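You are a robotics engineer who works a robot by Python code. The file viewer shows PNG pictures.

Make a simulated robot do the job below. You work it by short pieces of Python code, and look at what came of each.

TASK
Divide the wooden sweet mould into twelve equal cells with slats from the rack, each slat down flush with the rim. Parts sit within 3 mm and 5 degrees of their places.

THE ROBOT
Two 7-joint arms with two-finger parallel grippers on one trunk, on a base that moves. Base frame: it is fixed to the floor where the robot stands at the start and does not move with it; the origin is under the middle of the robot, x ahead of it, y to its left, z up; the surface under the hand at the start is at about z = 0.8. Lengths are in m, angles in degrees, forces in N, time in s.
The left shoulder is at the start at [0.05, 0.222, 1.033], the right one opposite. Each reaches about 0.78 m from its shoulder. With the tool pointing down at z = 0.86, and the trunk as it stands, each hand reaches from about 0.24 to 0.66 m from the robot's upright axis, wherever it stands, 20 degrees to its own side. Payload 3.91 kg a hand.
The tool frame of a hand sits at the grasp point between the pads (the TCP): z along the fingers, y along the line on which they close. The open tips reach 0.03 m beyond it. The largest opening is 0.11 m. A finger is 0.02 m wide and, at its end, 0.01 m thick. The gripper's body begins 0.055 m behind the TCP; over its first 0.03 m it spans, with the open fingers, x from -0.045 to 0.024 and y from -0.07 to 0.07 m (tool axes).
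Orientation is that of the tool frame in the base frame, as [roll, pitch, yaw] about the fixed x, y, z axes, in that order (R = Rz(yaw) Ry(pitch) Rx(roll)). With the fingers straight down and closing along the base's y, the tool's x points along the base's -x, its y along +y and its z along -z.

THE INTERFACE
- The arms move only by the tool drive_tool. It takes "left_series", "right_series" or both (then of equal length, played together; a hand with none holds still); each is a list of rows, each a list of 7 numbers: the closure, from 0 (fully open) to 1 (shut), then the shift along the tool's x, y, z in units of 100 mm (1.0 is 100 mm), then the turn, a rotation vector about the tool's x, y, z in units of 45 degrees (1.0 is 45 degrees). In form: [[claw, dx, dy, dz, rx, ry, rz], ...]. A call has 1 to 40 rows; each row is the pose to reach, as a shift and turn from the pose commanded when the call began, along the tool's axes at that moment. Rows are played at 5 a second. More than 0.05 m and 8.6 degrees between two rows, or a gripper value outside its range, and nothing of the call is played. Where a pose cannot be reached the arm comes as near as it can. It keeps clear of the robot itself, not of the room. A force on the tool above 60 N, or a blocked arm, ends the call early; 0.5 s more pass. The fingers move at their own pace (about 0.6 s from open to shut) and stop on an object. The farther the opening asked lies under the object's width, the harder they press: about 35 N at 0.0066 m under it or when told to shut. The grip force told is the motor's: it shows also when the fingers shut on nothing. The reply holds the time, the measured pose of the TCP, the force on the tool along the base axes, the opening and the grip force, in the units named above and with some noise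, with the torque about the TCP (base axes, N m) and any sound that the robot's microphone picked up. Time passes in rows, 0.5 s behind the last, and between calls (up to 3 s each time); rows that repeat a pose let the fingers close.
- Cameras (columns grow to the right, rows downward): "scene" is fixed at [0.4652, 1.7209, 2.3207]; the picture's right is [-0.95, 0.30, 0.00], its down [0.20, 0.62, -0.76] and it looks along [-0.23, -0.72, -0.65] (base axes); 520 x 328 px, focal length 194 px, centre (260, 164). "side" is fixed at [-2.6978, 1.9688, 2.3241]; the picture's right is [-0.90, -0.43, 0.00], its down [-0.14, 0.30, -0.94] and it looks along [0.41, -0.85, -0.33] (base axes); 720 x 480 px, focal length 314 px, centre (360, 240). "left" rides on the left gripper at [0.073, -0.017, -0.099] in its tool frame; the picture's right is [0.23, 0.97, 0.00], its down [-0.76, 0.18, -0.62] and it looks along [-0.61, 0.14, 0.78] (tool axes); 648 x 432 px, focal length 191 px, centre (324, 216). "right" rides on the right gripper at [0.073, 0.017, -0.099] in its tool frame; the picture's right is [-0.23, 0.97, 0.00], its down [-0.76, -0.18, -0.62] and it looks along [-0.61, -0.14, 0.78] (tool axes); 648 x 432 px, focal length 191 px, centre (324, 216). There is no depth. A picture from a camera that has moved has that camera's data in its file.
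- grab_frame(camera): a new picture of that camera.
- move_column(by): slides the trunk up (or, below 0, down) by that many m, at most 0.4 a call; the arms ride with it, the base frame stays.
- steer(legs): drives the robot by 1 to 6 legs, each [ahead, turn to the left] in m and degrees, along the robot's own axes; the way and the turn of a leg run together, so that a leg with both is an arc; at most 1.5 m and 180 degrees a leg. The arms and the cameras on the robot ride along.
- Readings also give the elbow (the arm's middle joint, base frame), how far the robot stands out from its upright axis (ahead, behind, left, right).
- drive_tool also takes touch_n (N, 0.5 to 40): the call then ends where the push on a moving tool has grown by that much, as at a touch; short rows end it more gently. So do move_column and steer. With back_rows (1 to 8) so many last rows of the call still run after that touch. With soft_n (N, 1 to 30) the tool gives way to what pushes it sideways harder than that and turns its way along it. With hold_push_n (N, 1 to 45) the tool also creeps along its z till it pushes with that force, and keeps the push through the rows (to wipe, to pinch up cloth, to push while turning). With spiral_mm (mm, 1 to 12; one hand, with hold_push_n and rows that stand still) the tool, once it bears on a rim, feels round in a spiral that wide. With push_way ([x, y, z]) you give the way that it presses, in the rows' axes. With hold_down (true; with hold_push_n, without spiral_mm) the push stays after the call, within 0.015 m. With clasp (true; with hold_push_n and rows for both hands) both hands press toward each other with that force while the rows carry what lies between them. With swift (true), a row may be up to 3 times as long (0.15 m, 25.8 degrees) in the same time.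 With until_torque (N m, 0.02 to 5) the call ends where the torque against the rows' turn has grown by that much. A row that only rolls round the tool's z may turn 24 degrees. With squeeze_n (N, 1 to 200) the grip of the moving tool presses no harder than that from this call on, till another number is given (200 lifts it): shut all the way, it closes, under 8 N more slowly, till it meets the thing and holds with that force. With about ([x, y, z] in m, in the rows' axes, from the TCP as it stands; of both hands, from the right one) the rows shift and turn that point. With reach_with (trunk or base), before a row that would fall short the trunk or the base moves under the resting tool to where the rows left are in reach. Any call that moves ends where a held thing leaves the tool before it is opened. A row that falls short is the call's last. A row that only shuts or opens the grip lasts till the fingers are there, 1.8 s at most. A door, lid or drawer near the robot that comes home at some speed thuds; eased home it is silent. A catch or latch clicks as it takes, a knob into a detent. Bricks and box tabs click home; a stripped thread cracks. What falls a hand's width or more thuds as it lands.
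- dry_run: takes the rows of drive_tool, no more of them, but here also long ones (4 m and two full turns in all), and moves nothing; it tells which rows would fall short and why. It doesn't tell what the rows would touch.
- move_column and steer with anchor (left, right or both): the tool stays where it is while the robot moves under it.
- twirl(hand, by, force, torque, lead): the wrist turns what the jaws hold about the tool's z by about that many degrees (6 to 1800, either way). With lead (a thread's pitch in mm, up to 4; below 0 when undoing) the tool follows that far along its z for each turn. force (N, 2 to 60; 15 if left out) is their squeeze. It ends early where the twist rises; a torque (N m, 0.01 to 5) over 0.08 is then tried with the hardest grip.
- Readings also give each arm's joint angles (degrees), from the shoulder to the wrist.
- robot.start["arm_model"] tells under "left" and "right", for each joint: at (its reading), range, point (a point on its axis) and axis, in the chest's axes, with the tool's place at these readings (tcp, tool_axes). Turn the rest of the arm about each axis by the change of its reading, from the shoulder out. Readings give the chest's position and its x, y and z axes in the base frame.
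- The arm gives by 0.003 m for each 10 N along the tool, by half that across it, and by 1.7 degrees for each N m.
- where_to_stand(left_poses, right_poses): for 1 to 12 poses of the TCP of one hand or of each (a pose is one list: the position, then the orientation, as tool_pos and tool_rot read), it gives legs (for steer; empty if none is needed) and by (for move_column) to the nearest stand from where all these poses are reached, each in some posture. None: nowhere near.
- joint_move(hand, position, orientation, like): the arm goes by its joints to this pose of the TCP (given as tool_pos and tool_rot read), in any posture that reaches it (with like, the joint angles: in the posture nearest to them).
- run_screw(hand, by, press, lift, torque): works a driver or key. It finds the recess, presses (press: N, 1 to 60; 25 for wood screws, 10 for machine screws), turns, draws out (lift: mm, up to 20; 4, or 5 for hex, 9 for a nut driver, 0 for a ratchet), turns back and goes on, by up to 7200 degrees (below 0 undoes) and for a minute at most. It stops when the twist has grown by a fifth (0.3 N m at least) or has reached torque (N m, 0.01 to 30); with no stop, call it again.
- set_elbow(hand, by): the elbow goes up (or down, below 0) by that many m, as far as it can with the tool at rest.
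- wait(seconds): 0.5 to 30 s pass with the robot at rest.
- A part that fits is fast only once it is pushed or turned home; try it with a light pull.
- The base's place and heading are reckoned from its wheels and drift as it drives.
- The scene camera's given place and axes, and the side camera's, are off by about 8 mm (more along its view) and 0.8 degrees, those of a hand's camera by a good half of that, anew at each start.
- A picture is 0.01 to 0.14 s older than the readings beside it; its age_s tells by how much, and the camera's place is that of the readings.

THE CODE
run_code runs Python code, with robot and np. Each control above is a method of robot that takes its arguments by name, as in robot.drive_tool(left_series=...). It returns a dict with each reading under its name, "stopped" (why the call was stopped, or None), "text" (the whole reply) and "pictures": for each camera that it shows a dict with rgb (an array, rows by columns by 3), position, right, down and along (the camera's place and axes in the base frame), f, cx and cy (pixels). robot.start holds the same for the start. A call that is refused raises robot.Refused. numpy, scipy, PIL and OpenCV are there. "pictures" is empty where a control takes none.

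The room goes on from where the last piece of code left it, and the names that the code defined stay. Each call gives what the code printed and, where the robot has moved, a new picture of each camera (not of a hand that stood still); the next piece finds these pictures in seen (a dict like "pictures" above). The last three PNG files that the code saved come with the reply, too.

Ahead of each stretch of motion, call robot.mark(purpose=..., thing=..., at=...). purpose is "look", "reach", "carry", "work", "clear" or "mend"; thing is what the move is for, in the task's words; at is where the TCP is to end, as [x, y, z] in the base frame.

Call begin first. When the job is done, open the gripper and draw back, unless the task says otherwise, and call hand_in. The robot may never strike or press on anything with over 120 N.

Request:
begin()

```text
The code runs in /workdir/runs/start0.
time: 0.0
left_tool_pos: [0.3007, 0.3821, 1.0605]
left_tool_rot: [180.0, 0.1, -179.9]
left_wrist_force: [-0.5, 0.1, 0.2]
left_wrist_torque: [0.0, -0.01, 0.02]
left_width: 0.1099
left_gripper_force: 0.0
left_joint angles: [10.4, 116.9, 15.1, 109.7, 124.7, -103.2, 25.2]
left_elbow: [0.043, 0.4868, 1.1752]
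right_tool_pos: [0.4021, 0.0227, 1.1542]
right_tool_rot: [179.9, 0.0, 180.0]
right_wrist_force: [-0.7, 0.2, -0.1]
right_wrist_torque: [-0.02, -0.03, 0.0]
right_width: 0.11
right_gripper_force: 0.0
right_joint angles: [126.6, 0.9, -81.1, 58.5, 119.0, -115.2, 67.2]
right_elbow: [0.288, -0.2075, 1.2126]
trunk travel left (down, up): [-0.275, 0.207]
robot x, y, heading: [0.0021, -0.0019, -0.4]
stands out: [0.448, 0.293, 0.557, 0.293]
chest position: [-0.0011, 0.0001, 1.0325]
chest axes: [[1.0, 0.0, 0.0], [0.0, 1.0, 0.0], [0.0, 0.0, 1.0]]
at 0 s; pictures: scene, right, left, side
```

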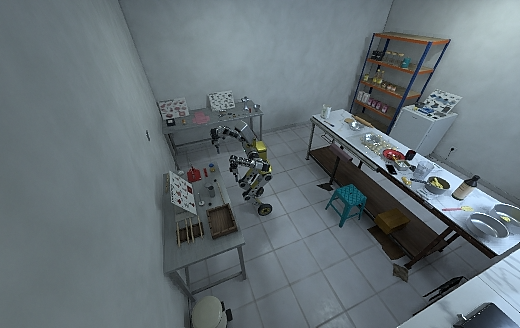

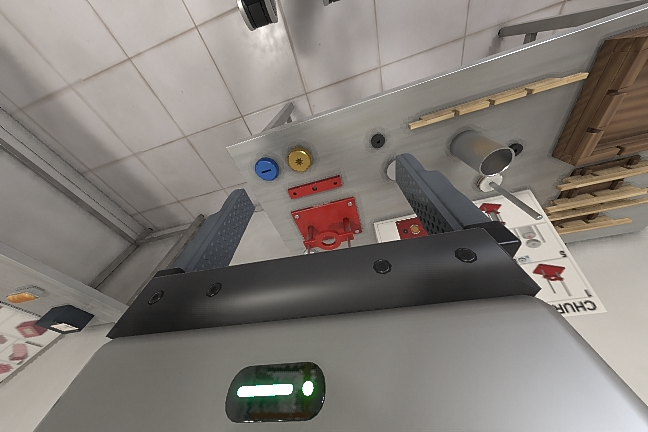

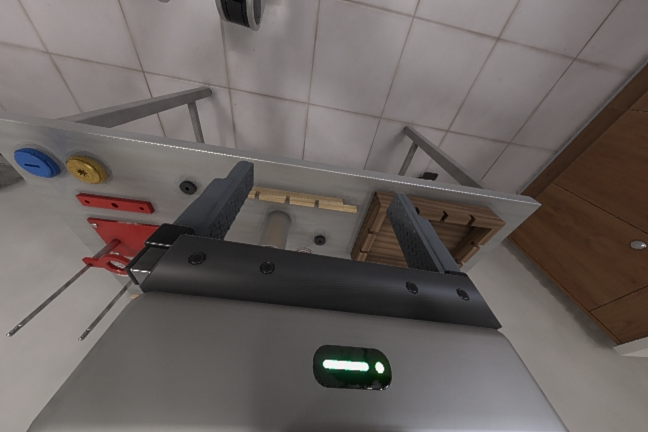

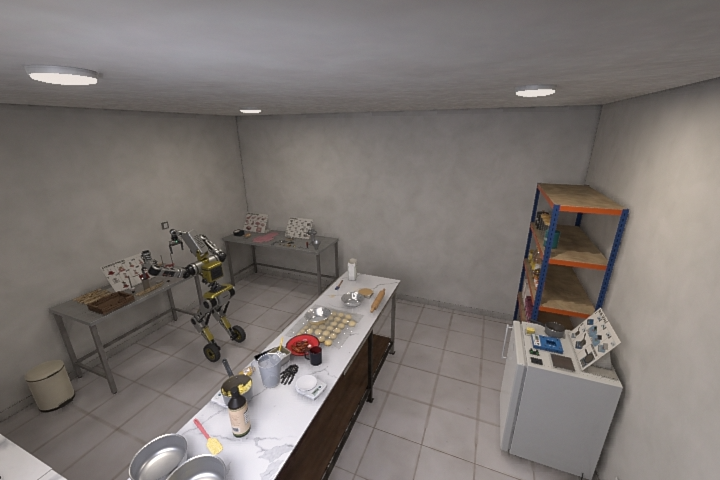

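```python
from PIL import Image
import numpy as np, cv2
S=robot.start
print(S.keys())
P=S['pictures']
for k,v in P.items():
    print(k,{a:(b if a!='rgb' else b.shape) for a,b in v.items()})
def crop(p,box,s,name):
    im=Image.fromarray(p['rgb']).crop(box)
    im=im.resize((int(im.width*s),int(im.height*s)),Image.BICUBIC); im.save(name)
crop(P['scene'],(150,140,280,270),8,'a.png')
crop(P['right'],(400,0,648,260),4,'b.png')
crop(P['left'],(220,140,540,300),4,'c.png')
print(S['arm_model'])
```

```text
dict_keys(['stopped', 'text', 'time', 'left_tool_pos', 'left_tool_rot', 'left_wrist_force', 'left_wrist_torque', 'left_width', 'left_gripper_force', 'left_joint angles', 'left_elbow', 'right_tool_pos', 'right_tool_rot', 'right_wrist_force', 'right_wrist_torque', 'right_width', 'right_gripper_force', 'right_joint angles', 'right_elbow', 'trunk travel left (down, up)', 'robot x, y, heading', 'stands out', 'chest position', 'chest axes', 'pictures', 'arm_model'])
scene {'position': array([0.4652, 1.7209, 2.3207]), 'right': array([-0.9529,  0.3032,  0.    ]), 'down': array([ 0.1985,  0.6238, -0.756 ]), 'along': array([-0.2292, -0.7204, -0.6546]), 'f': 194.1, 'cx': 260.0, 'cy': 164.0, 'age_s': 0.047, 'rgb': (328, 520, 3)}
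right {'position': array([0.3288, 0.0397, 1.2527]), 'right': array([0.2254, 0.9743, 0.0016]), 'down': array([ 0.7618, -0.1773,  0.623 ]), 'along': array([ 0.6073, -0.1392, -0.7822]), 'f': 190.7, 'cx': 324.0, 'cy': 216.0, 'age_s': 0.036, 'rgb': (432, 648, 3)}
left {'position': array([0.2294, 0.3655, 1.1585]), 'right': array([-0.23  ,  0.9732, -0.    ]), 'down': array([0.7599, 0.1796, 0.6248]), 'along': array([ 0.608 ,  0.1437, -0.7808]), 'f': 190.7, 'cx': 324.0, 'cy': 216.0, 'age_s': 0.037, 'rgb': (432, 648, 3)}
side {'position': array([-2.6978,  1.9688,  2.3241]), 'right': array([-0.9007, -0.4345,  0.    ]), 'down': array([-0.1432,  0.2968, -0.9441]), 'along': array([ 0.4102, -0.8504, -0.3295]), 'f': 313.5, 'cx': 360.0, 'cy': 240.0, 'age_s': 0.044, 'rgb': (480, 720, 3)}
{'left': {'at': [10.44, 116.85, 15.07, 109.72, 124.66, -103.22, 25.18], 'range': [[-66.0, 170.0], [-23.0, 147.0], [-147.0, 147.0], [2.0, 144.0], [-164.0, 164.0], [-115.0, 115.0], [-172.0, 172.0]], 'point': [[0.05, 0.1578, 0.0], [0.05, 0.2222, 0.0], [0.0427, 0.3019, 0.0397], [0.0438, 0.4854, 0.1403], [0.1297, 0.4635, 0.1725], [0.3024, 0.3829, 0.2174], [0.3025, 0.3829, 0.1624]], 'axis': [[0.0, -1.0, 0.0], [0.9835, 0.0, 0.1812], [0.0818, -0.8922, -0.4442], [0.4117, 0.4361, -0.8002], [-0.882, 0.4116, -0.2295], [-0.4227, -0.9063, -0.0008], [-0.001, -0.0004, 1.0]], 'slides': [False, False, False, False, False, False, False], 'tcp': [0.3026, 0.3829, 0.0274], 'tool_axes': [[-1.0, -0.003, -0.001], [-0.003, 1.0, 0.0004], [0.001, 0.0004, -1.0]]}, 'right': {'at': [126.62, 0.88, -81.1, 58.51, 119.01, -115.16, 67.18], 'range': [[-66.0, 170.0], [-23.0, 147.0], [-147.0, 147.0], [2.0, 144.0], [-164.0, 164.0], [-115.0, 115.0], [-172.0, 172.0]], 'point': [[0.05, -0.1578, 0.0], [0.05, -0.2222, 0.0], [0.1216, -0.2236, 0.0533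], [0.2872, -0.207, 0.1802], [0.3341, -0.1407, 0.2282], [0.4028, 0.0227, 0.3114], [0.4028, 0.0226, 0.2564]], 'axis': [[0.0, -1.0, 0.0], [0.5966, 0.0, -0.8026], [0.8025, -0.0153, 0.5965], [-0.5913, -0.1547, 0.7915], [0.3509, 0.8343, 0.4252], [0.9218, -0.3877, 0.0001], [0.0001, -0.0001, -1.0]], 'slides': [False, False, False, False, False, False, False], 'tcp': [0.4028, 0.0226, 0.1214], 'tool_axes': [[-1.0, -0.0001, -0.0001], [-0.0001, 1.0, -0.0001], [0.0001, -0.0001, -1.0]]}}
at 0 s; pictures: a.png, b.png, c.png
```

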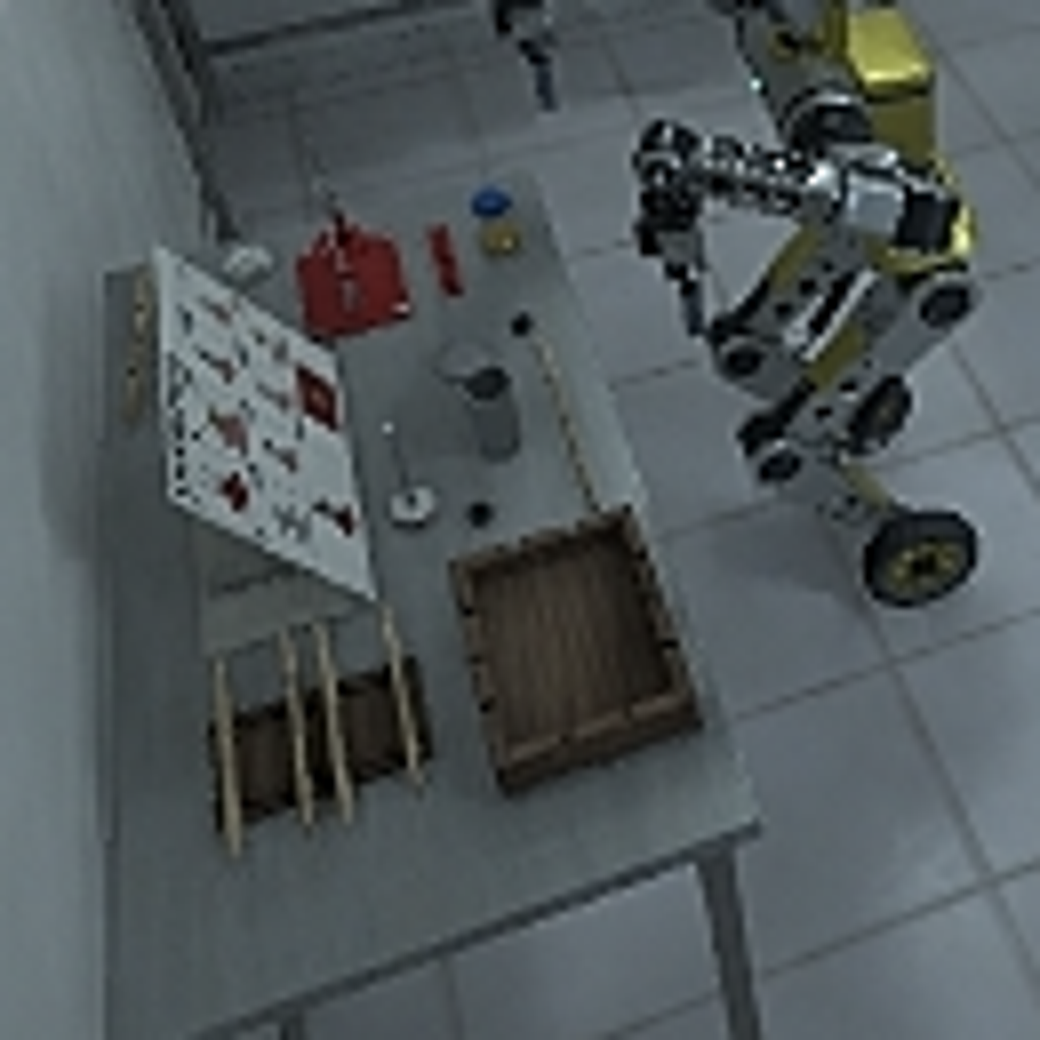

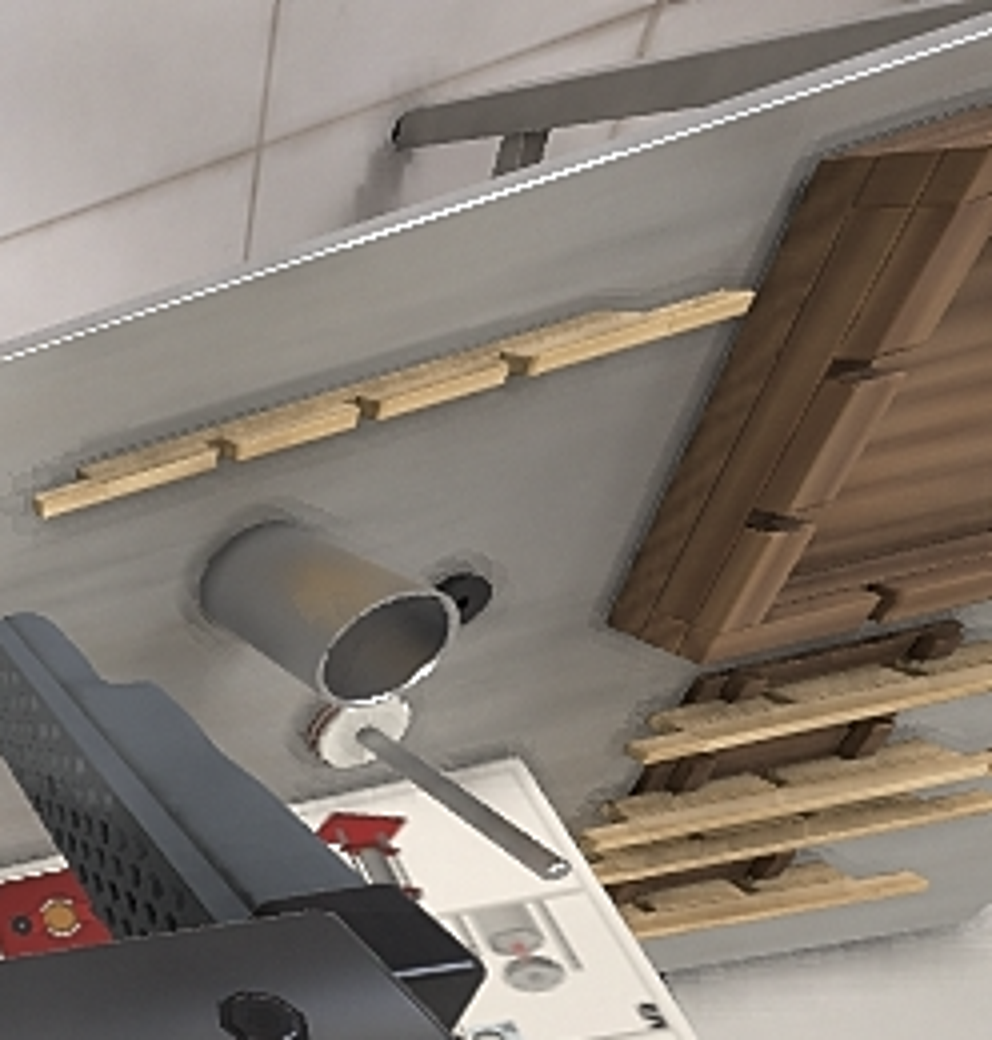

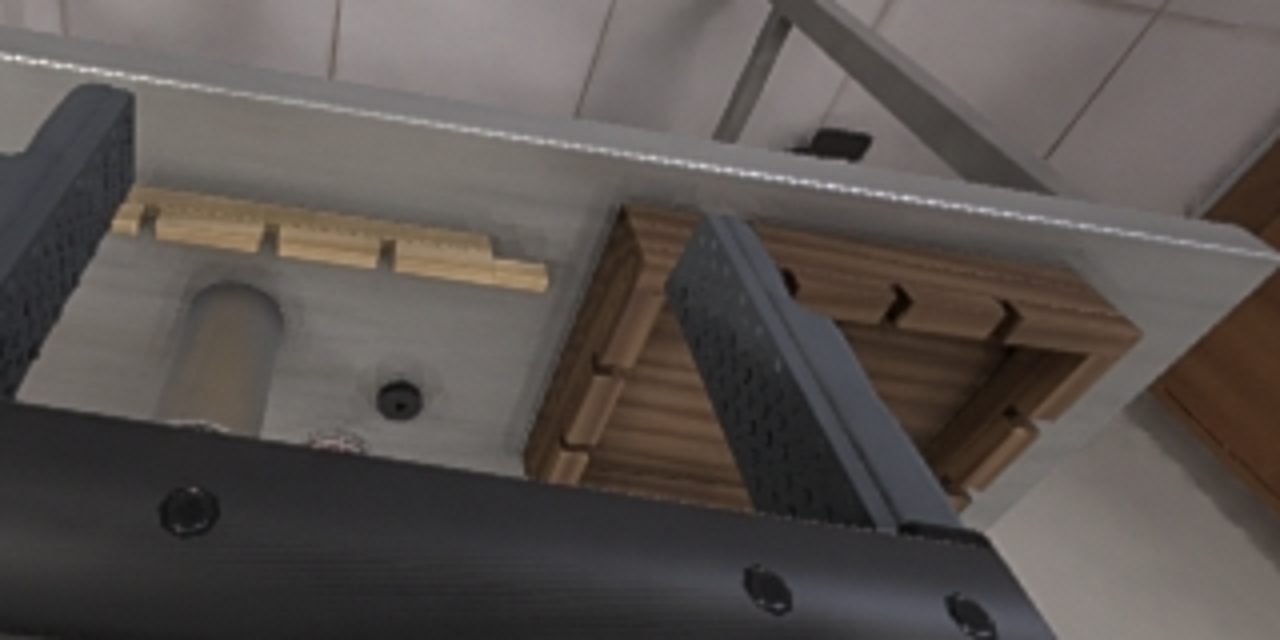

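```python
def ray(p,u,v):
    d=p['along']+p['right']*(u-p['cx'])/p['f']+p['down']*(v-p['cy'])/p['f']
    return d/np.linalg.norm(d)
def onz(p,u,v,z):
    d=ray(p,u,v); t=(z-p['position'][2])/d[2]; return p['position']+t*d
def proj(p,X):
    X=np.asarray(X,float)-p['position']
    a=X@p['along']
    return np.stack([p['cx']+p['f']*(X@p['right'])/a,p['cy']+p['f']*(X@p['down'])/a],-1)
def avg(cam,n=6):
    L=[]
    for i in range(n):
        r=robot.grab_frame(camera=cam); p=r['pictures'][cam]; L.append(p)
    q=dict(p); q['rgb']=np.mean([l['rgb'].astype(float) for l in L],0).round().astype(np.uint8)
    for k in ('position','right','down','along'): q[k]=np.mean([l[k] for l in L],0)
    return q
def ortho(p,z,xr,yr,res=0.001,name=None,grid=0.05,gain=1.0):
    # image: up = +x, left = +y
    xs=np.arange(xr[1],xr[0],-res); ys=np.arange(yr[1],yr[0],-res)
    X,Y=np.meshgrid(xs,ys,indexing='ij')
    uv=proj(p,np.stack([X,Y,np.full_like(X,z)],-1))
    im=cv2.remap(p['rgb'],(uv[...,0]-0.5).astype(np.float32),(uv[...,1]-0.5).astype(np.float32),cv2.INTER_CUBIC)
    im=np.clip(im.astype(float)*gain,0,255).astype(np.uint8).copy()
    if grid:
        for x in np.arange(np.ceil(xr[0]/grid)*grid,xr[1],grid):
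            r=int(round((xr[1]-x)/res)); cv2.line(im,(0,r),(12,r),(0,255,255),1); cv2.putText(im,'%.2f'%x,(14,r+4),0,0.4,(0,255,255),1)
            for y in np.arange(np.ceil(yr[0]/grid)*grid,yr[1],grid):
                c=int(round((yr[1]-y)/res)); cv2.drawMarker(im,(c,r),(0,255,255),cv2.MARKER_CROSS,5,1)
        for y in np.arange(np.ceil(yr[0]/grid)*grid,yr[1],grid):
            c=int(round((yr[1]-y)/res)); cv2.putText(im,'%.2f'%y,(c-14,12),0,0.4,(0,255,255),1)
    if name: Image.fromarray(im).save(name)
    return im
A0={c:avg(c) for c in ('scene','left','right','side')}
ortho(A0['scene'],0.83,(0.2,0.95),(-0.1,1.0),0.001,'a.png',gain=1.8)
ortho(A0['right'],0.83,(0.2,0.95),(-0.1,1.0),0.001,'b.png')
ortho(A0['left'],0.83,(0.2,0.95),(-0.1,1.0),0.001,'c.png',gain=1.3)
print(robot.grab_frame(camera='scene')['text'])
```

```text
taken
at 0 s; pictures: a.png, b.png, c.png
```

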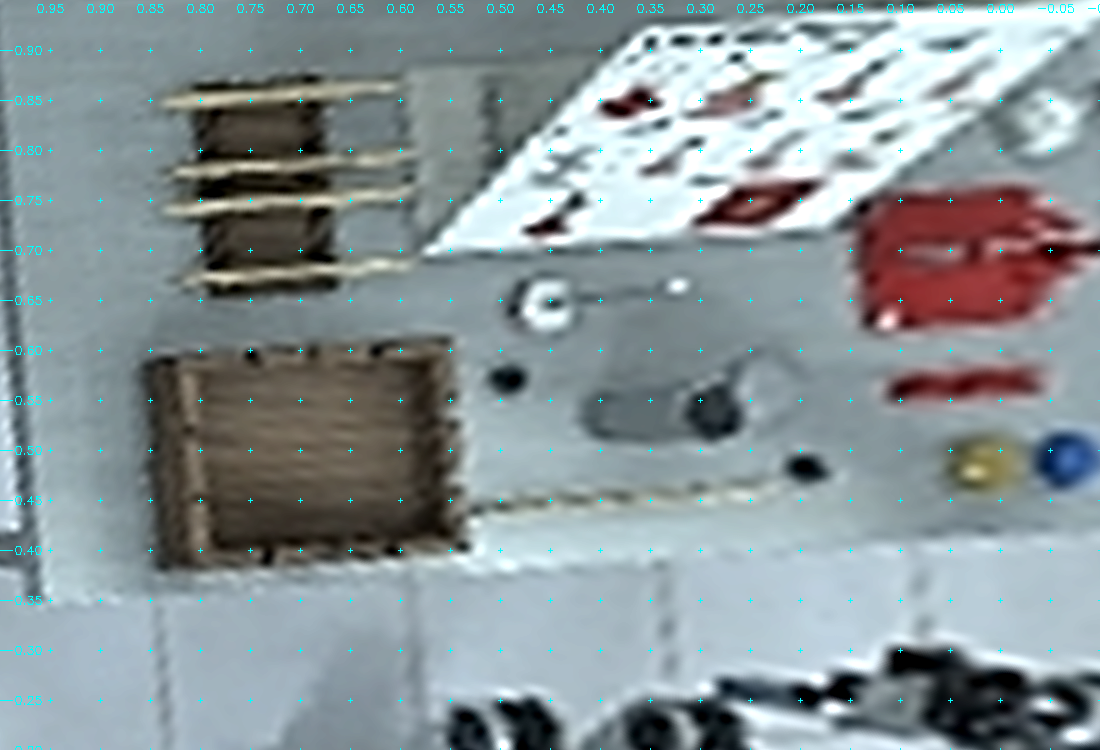

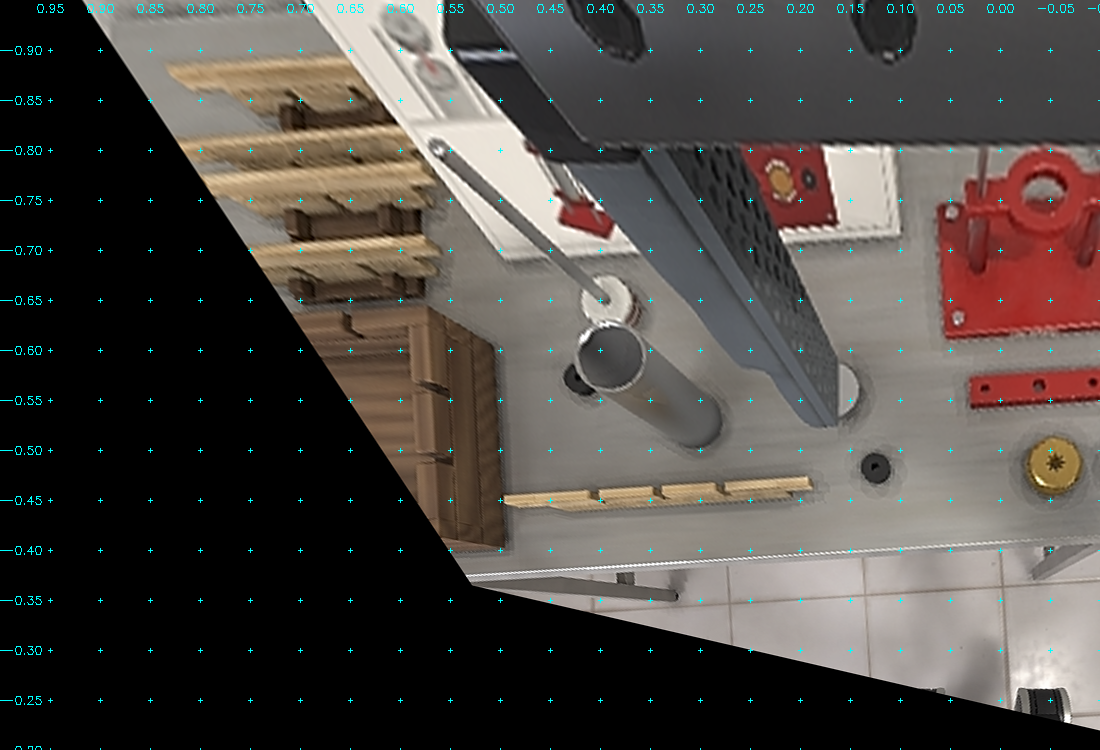

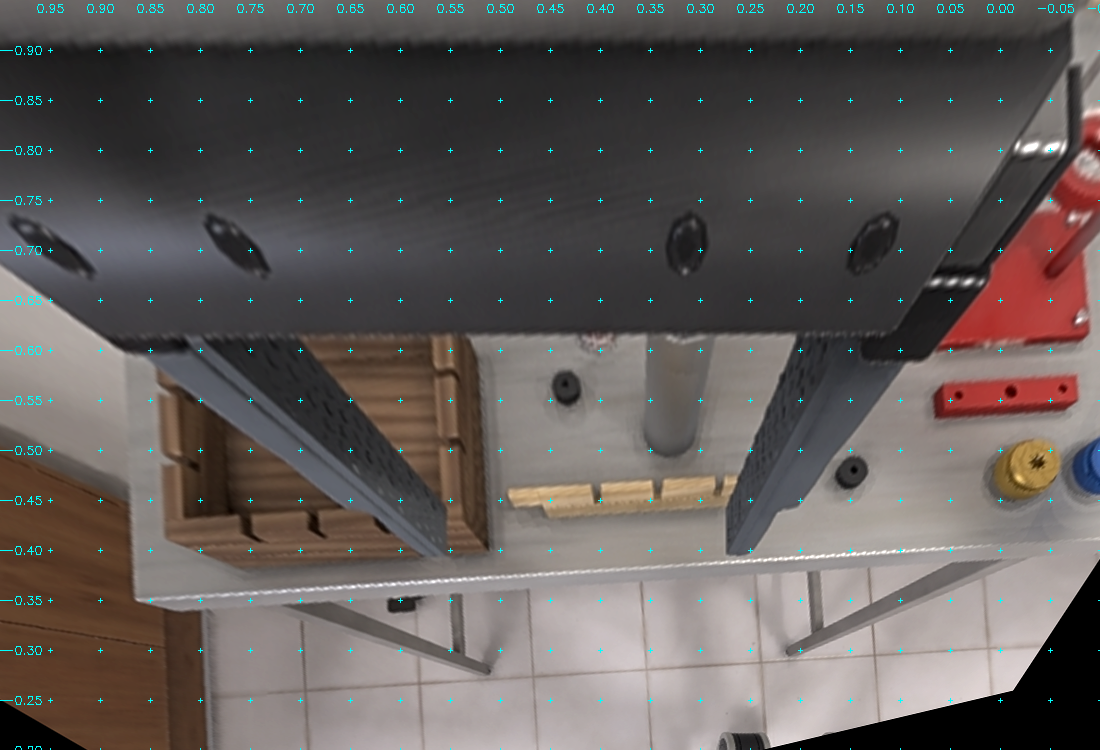

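```python
def zoom(p,box,s,name=None,gain=1.0,step=10,pts=None):
    x0,y0,x1,y1=box
    im=Image.fromarray(np.clip(p['rgb'].astype(float)*gain,0,255).astype(np.uint8)).crop(box).resize((int((x1-x0)*s),int((y1-y0)*s)),Image.BICUBIC)
    im=np.array(im)
    for x in range((x0//step+1)*step,x1,step):
        c=int((x-x0)*s); cv2.line(im,(c,0),(c,8),(0,255,255),1); cv2.putText(im,str(x),(c-12,20),0,0.38,(0,255,255),1)
    for y in range((y0//step+1)*step,y1,step):
        r=int((y-y0)*s); cv2.line(im,(0,r),(8,r),(0,255,255),1); cv2.putText(im,str(y),(10,r+4),0,0.38,(0,255,255),1)
    if pts is not None:
        for u,v in pts: cv2.drawMarker(im,(int((u-x0)*s),int((v-y0)*s)),(255,0,0),cv2.MARKER_CROSS,9,1)
    if name: Image.fromarray(im).save(name)
    return im
def tri(obs):
    A=np.zeros((3,3));b=np.zeros(3)
    for p,u,v in obs:
        d=ray(p,u,v);M=np.eye(3)-np.outer(d,d);A+=M;b+=M@p['position']
    X=np.linalg.solve(A,b)
    return X,[np.round(proj(p,X)-[u,v],1) for p,u,v in obs]
zoom(A0['right'],(528,130,648,250),9,'a.png',1.2)
zoom(A0['right'],(398,20,648,180),5,'b.png',1.2)
zoom(A0['left'],(240,170,520,290),5,'c.png',1.4)
```

```text
at 0 s; pictures: a.png, b.png, c.png
```

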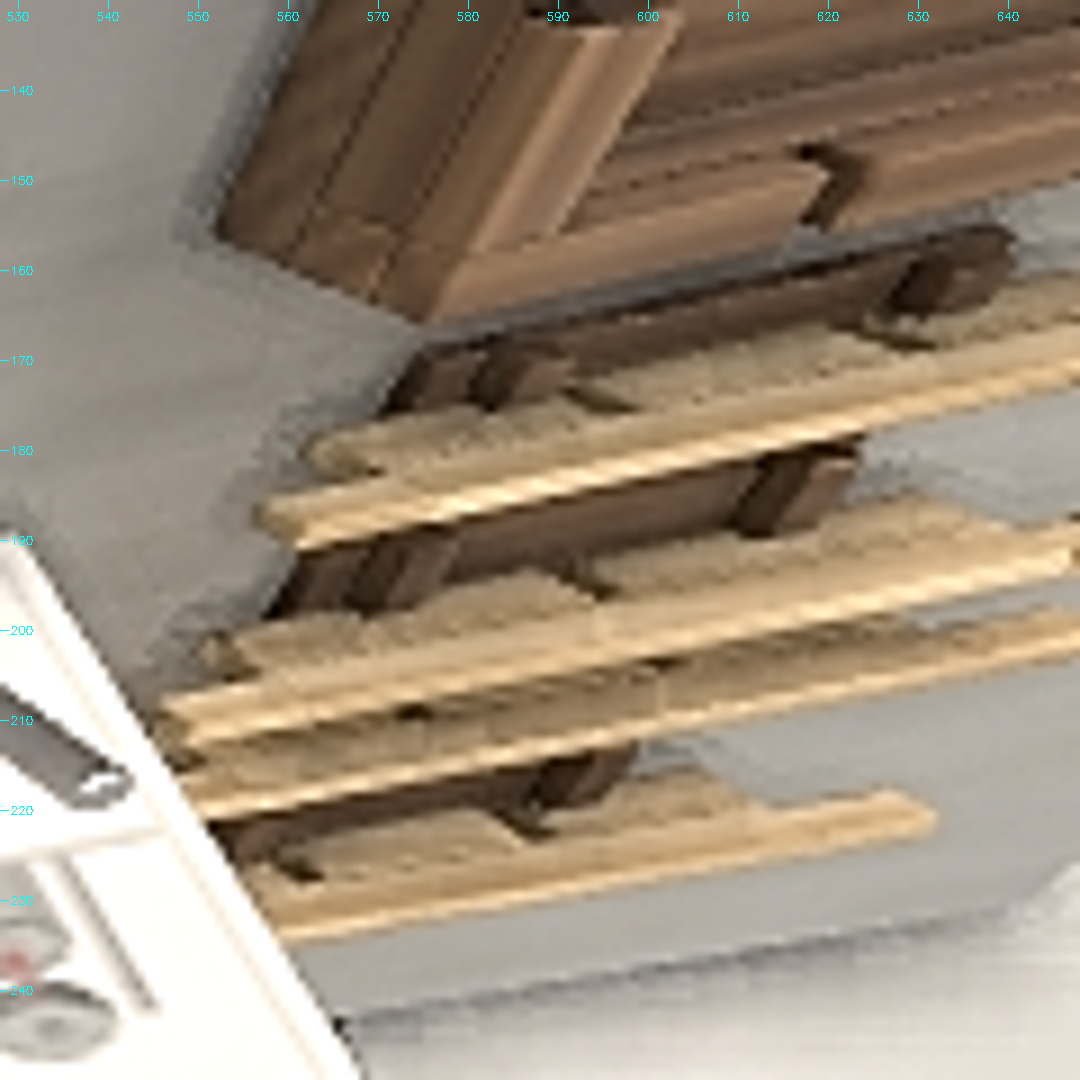

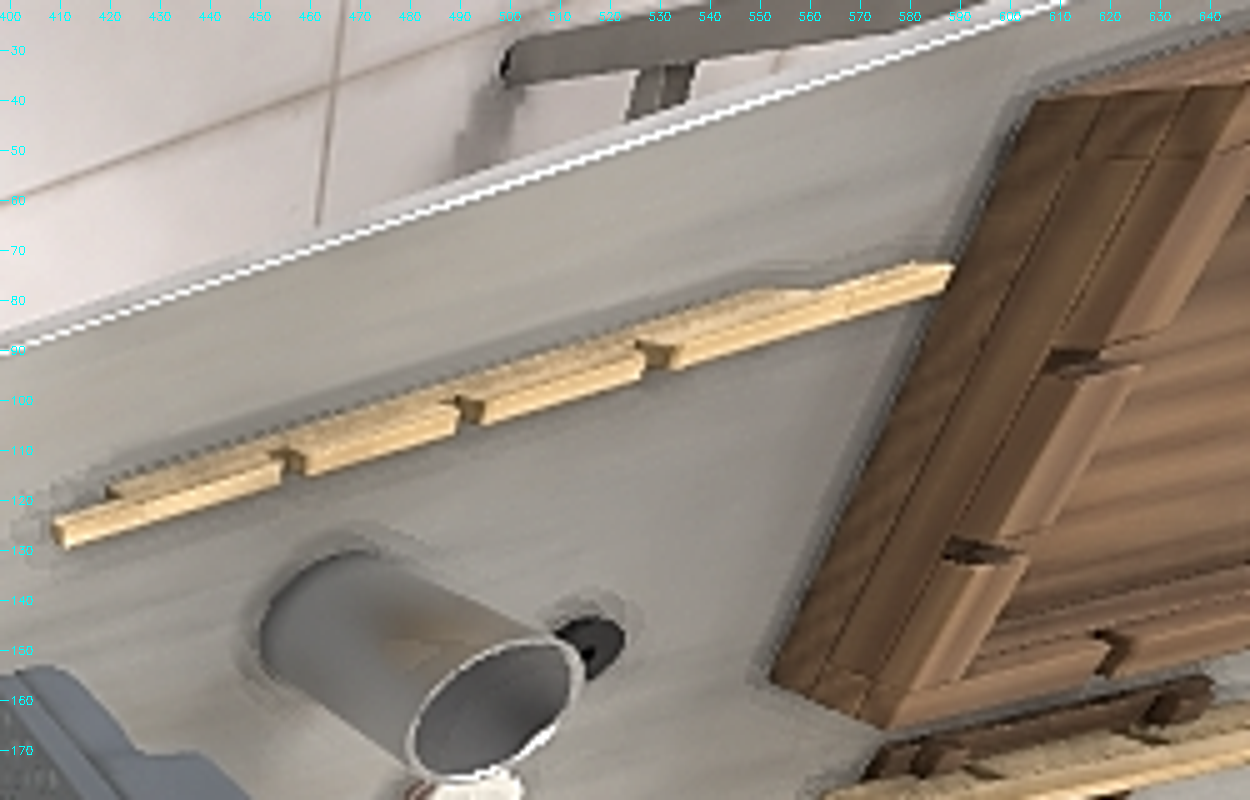

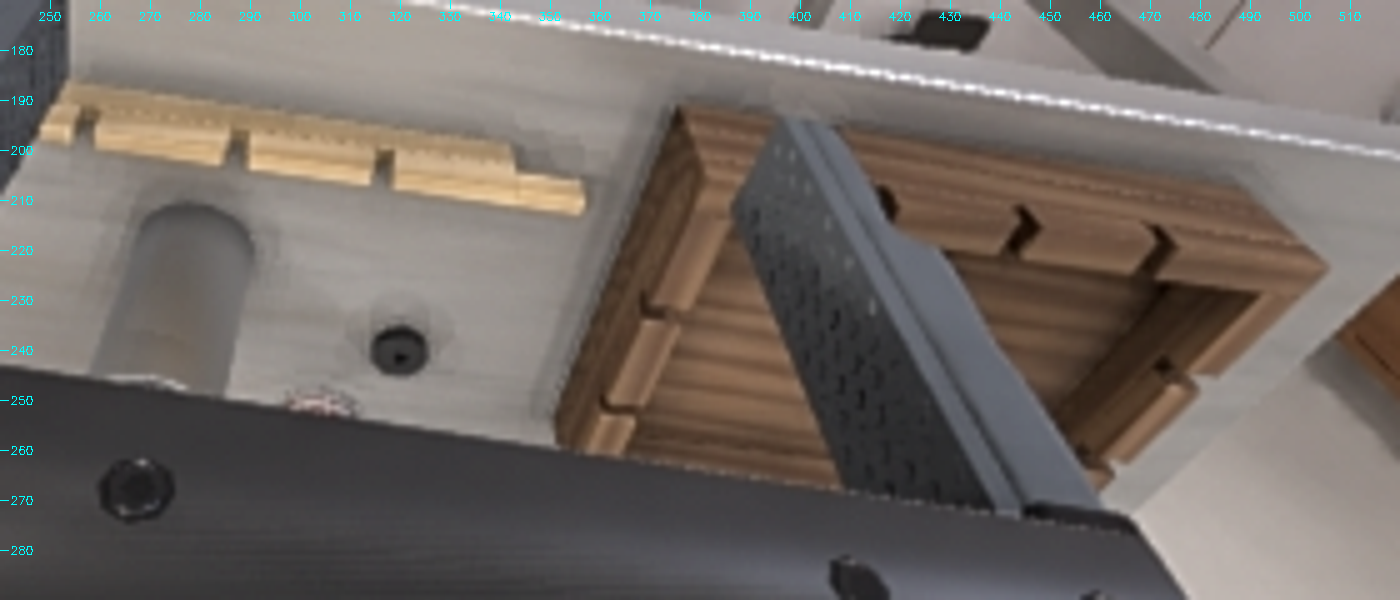

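```python
A0['scene']=avg('scene',16); A0['side']=avg('side',12)
zoom(A0['scene'],(155,160,225,255),11,'a.png',1.8,step=5)
zoom(A0['side'],(45,240,205,340),7,'b.png',1.6)
zoom(A0['left'],(0,150,220,350),5,'c.png',1.3)
R,L=A0['right'],A0['left']
for nm,a,b in [('knob1',(516,150.5),(320.3,241.3)),('mould near-right bottom',(605,40),(376,191)),('mould far-right bottom',(552,155.5),(351,254)),
   ('slat end top',(588,75),(357,209.5)),('notch1',(529.5,92),(316.5,205)),('notch2',(492,103),(287,201)),('notch3',(456,113.5),(256.7,197)),('slot near',(621,92),(372,232.5)),('slot far',(597.5,130),(364,251.5))]:
    X,e=tri([(R,*a),(L,*b)]); print(nm,np.round(X,4),e)
```

```text
knob1 [0.5821 0.4389 0.8131] [array([0.1, 0.1]), array([-0. , -0.1])]
mould near-right bottom [0.4081 0.5205 0.8085] [array([0.8, 1. ]), array([-0.2, -1. ])]
mould far-right bottom [0.6204 0.5361 0.8047] [array([0.2, 0.2]), array([-0.1, -0.2])]
slat end top [0.4477 0.4887 0.8367] [array([-0.2, -0.3]), array([0.1, 0.3])]
notch1 [0.4551 0.4026 0.8347] [array([0.4, 0.6]), array([-0.1, -0.6])]
notch2 [0.4597 0.3417 0.8333] [array([0.5, 0.8]), array([-0.2, -0.9])]
notch3 [0.4652 0.2801 0.8303] [array([0.7, 1.1]), array([-0.3, -1.3])]
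slot near [0.4806 0.5304 0.8628] [array([-0.3, -0.2]), array([0.1, 0.3])]
slot far [0.5476 0.5385 0.8571] [array([-0., -0.]), array([0., 0.])]
at 0 s; pictures: a.png, b.png, c.png
```

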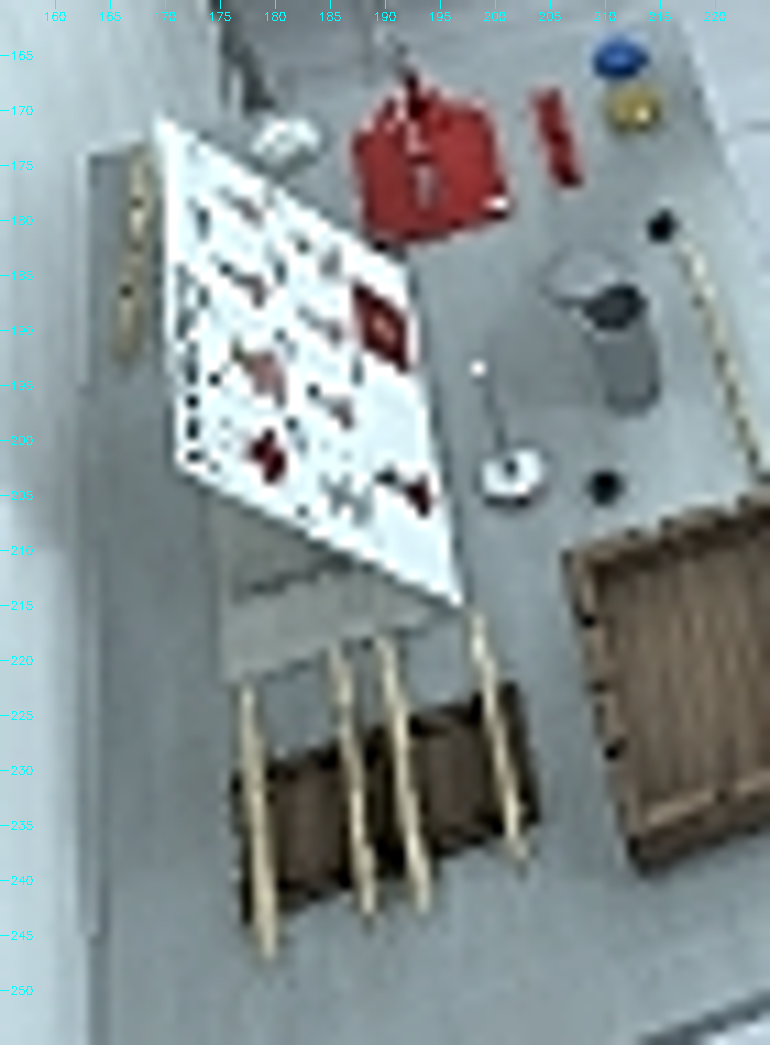

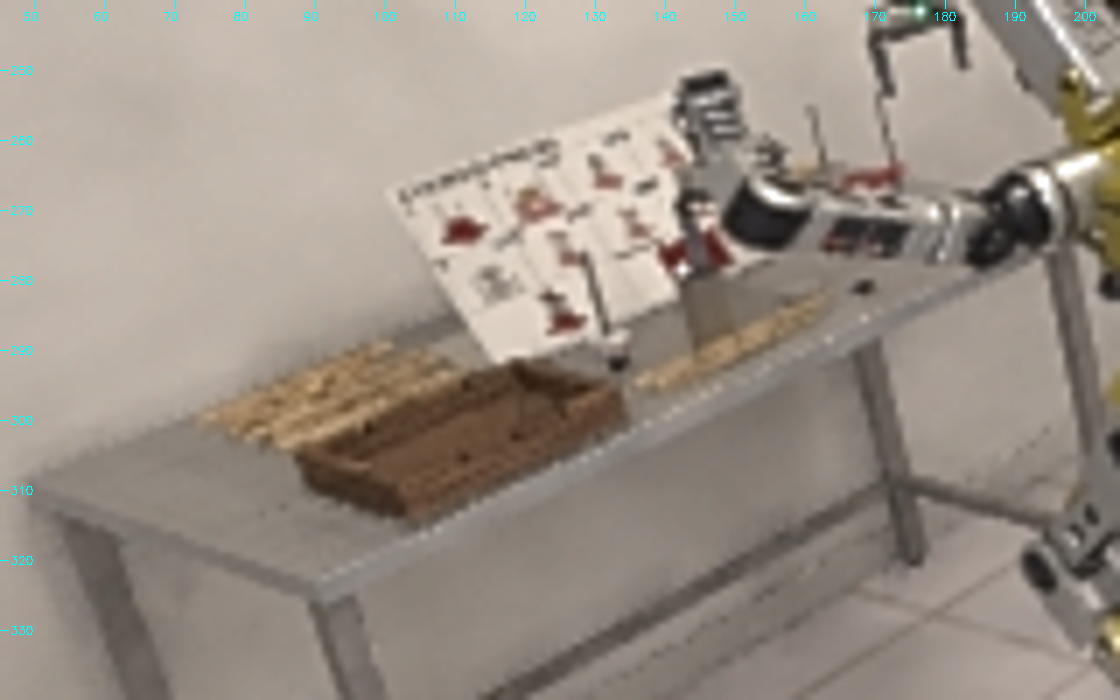

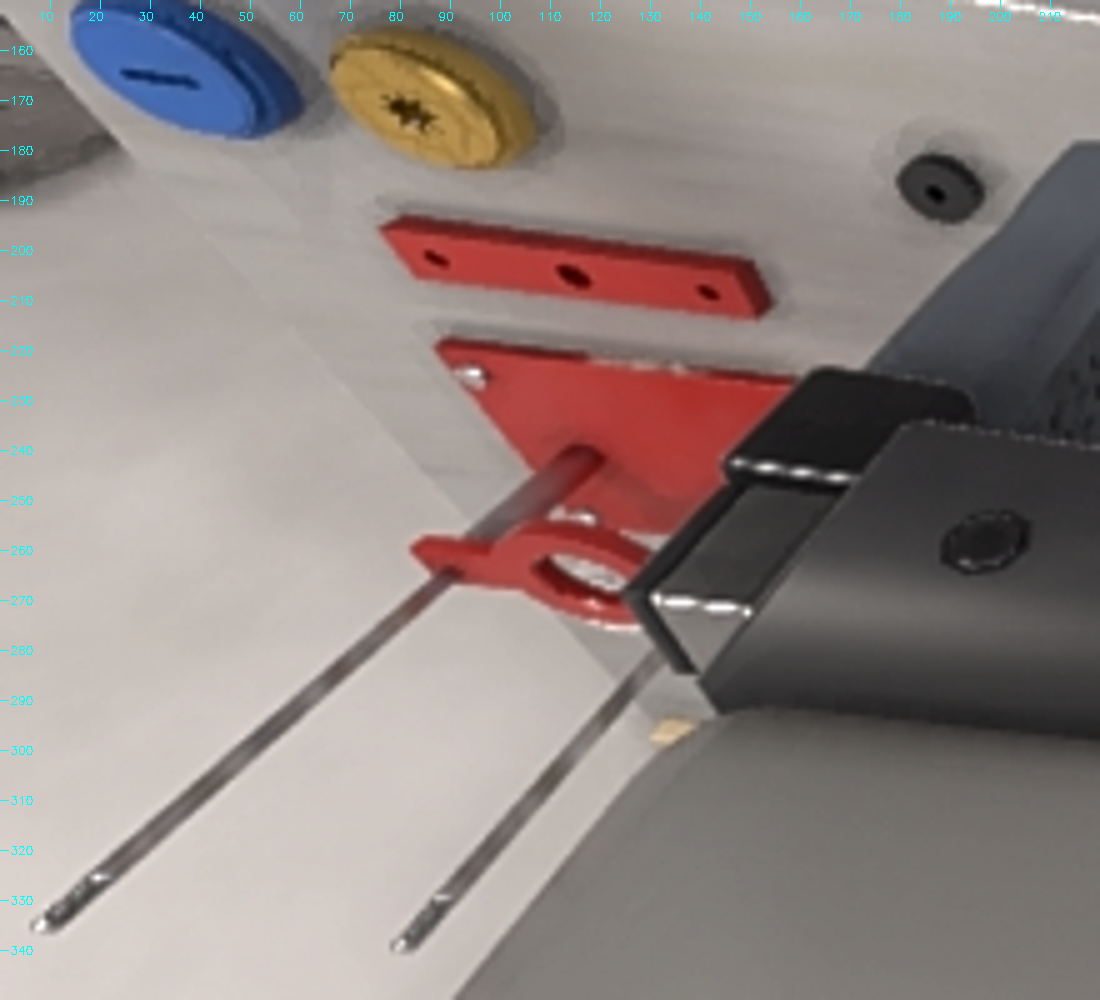

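```python
Sc,Sd=A0['scene'],A0['side']
zoom(R,(220,130,460,280),5,'a.png',1.0)
zoom(Sd,(130,215,230,295),12,'b.png',1.5,step=5)
zoom(R,(440,170,640,330),6,'c.png',0.9)
for nm,a,b in [('knob2',(378,141.5),(187.5,188.5)),('blue',(265.5,169.5),(32.5,165.5)),('gold',(299.5,159.5),(82,172)),('bar',(314.5,186.5),(115,205))]:
    X,e=tri([(R,*a),(L,*b)]); print(nm,np.round(X,4),e, proj(Sc,X).round(1),proj(Sd,X).round(1))
print(proj(Sc,[0.5821,0.4389,0.8131]))
for uv in [(168,173),(166.5,193),(163,174.5)]:
    print(uv,onz(Sc,*uv,0.82).round(3))
print(onz(L,134,296.5,0.832))
```

```text
knob2 [0.4945 0.1308 0.806 ] [array([0.7, 1.1]), array([-0.5, -1.4])] [213.5 178.5] [167. 280.]
blue [ 0.5009 -0.1448  0.8118] [array([1.6, 2. ]), array([-2.7, -3.1])] [209.9 162.7] [189.5 269.7]
gold [ 0.4927 -0.0545  0.8158] [array([1.2, 1.7]), array([-1.7, -2.4])] [211.5 167.1] [182.7 272.6]
bar [ 0.5789 -0.0408  0.8027] [array([1.1, 1.5]), array([-1.1, -2.1])] [204.2 170.2] [176.7 272.7]
[208.46732499 201.43010133]
(168, 173) [ 0.969 -0.096  0.82 ]
(166.5, 193) [0.973 0.209 0.82 ]
(163, 174.5) [ 1.021 -0.088  0.82 ]
[ 0.96059017 -0.10816831  0.832     ]
at 0 s; pictures: a.png, b.png, c.png
```

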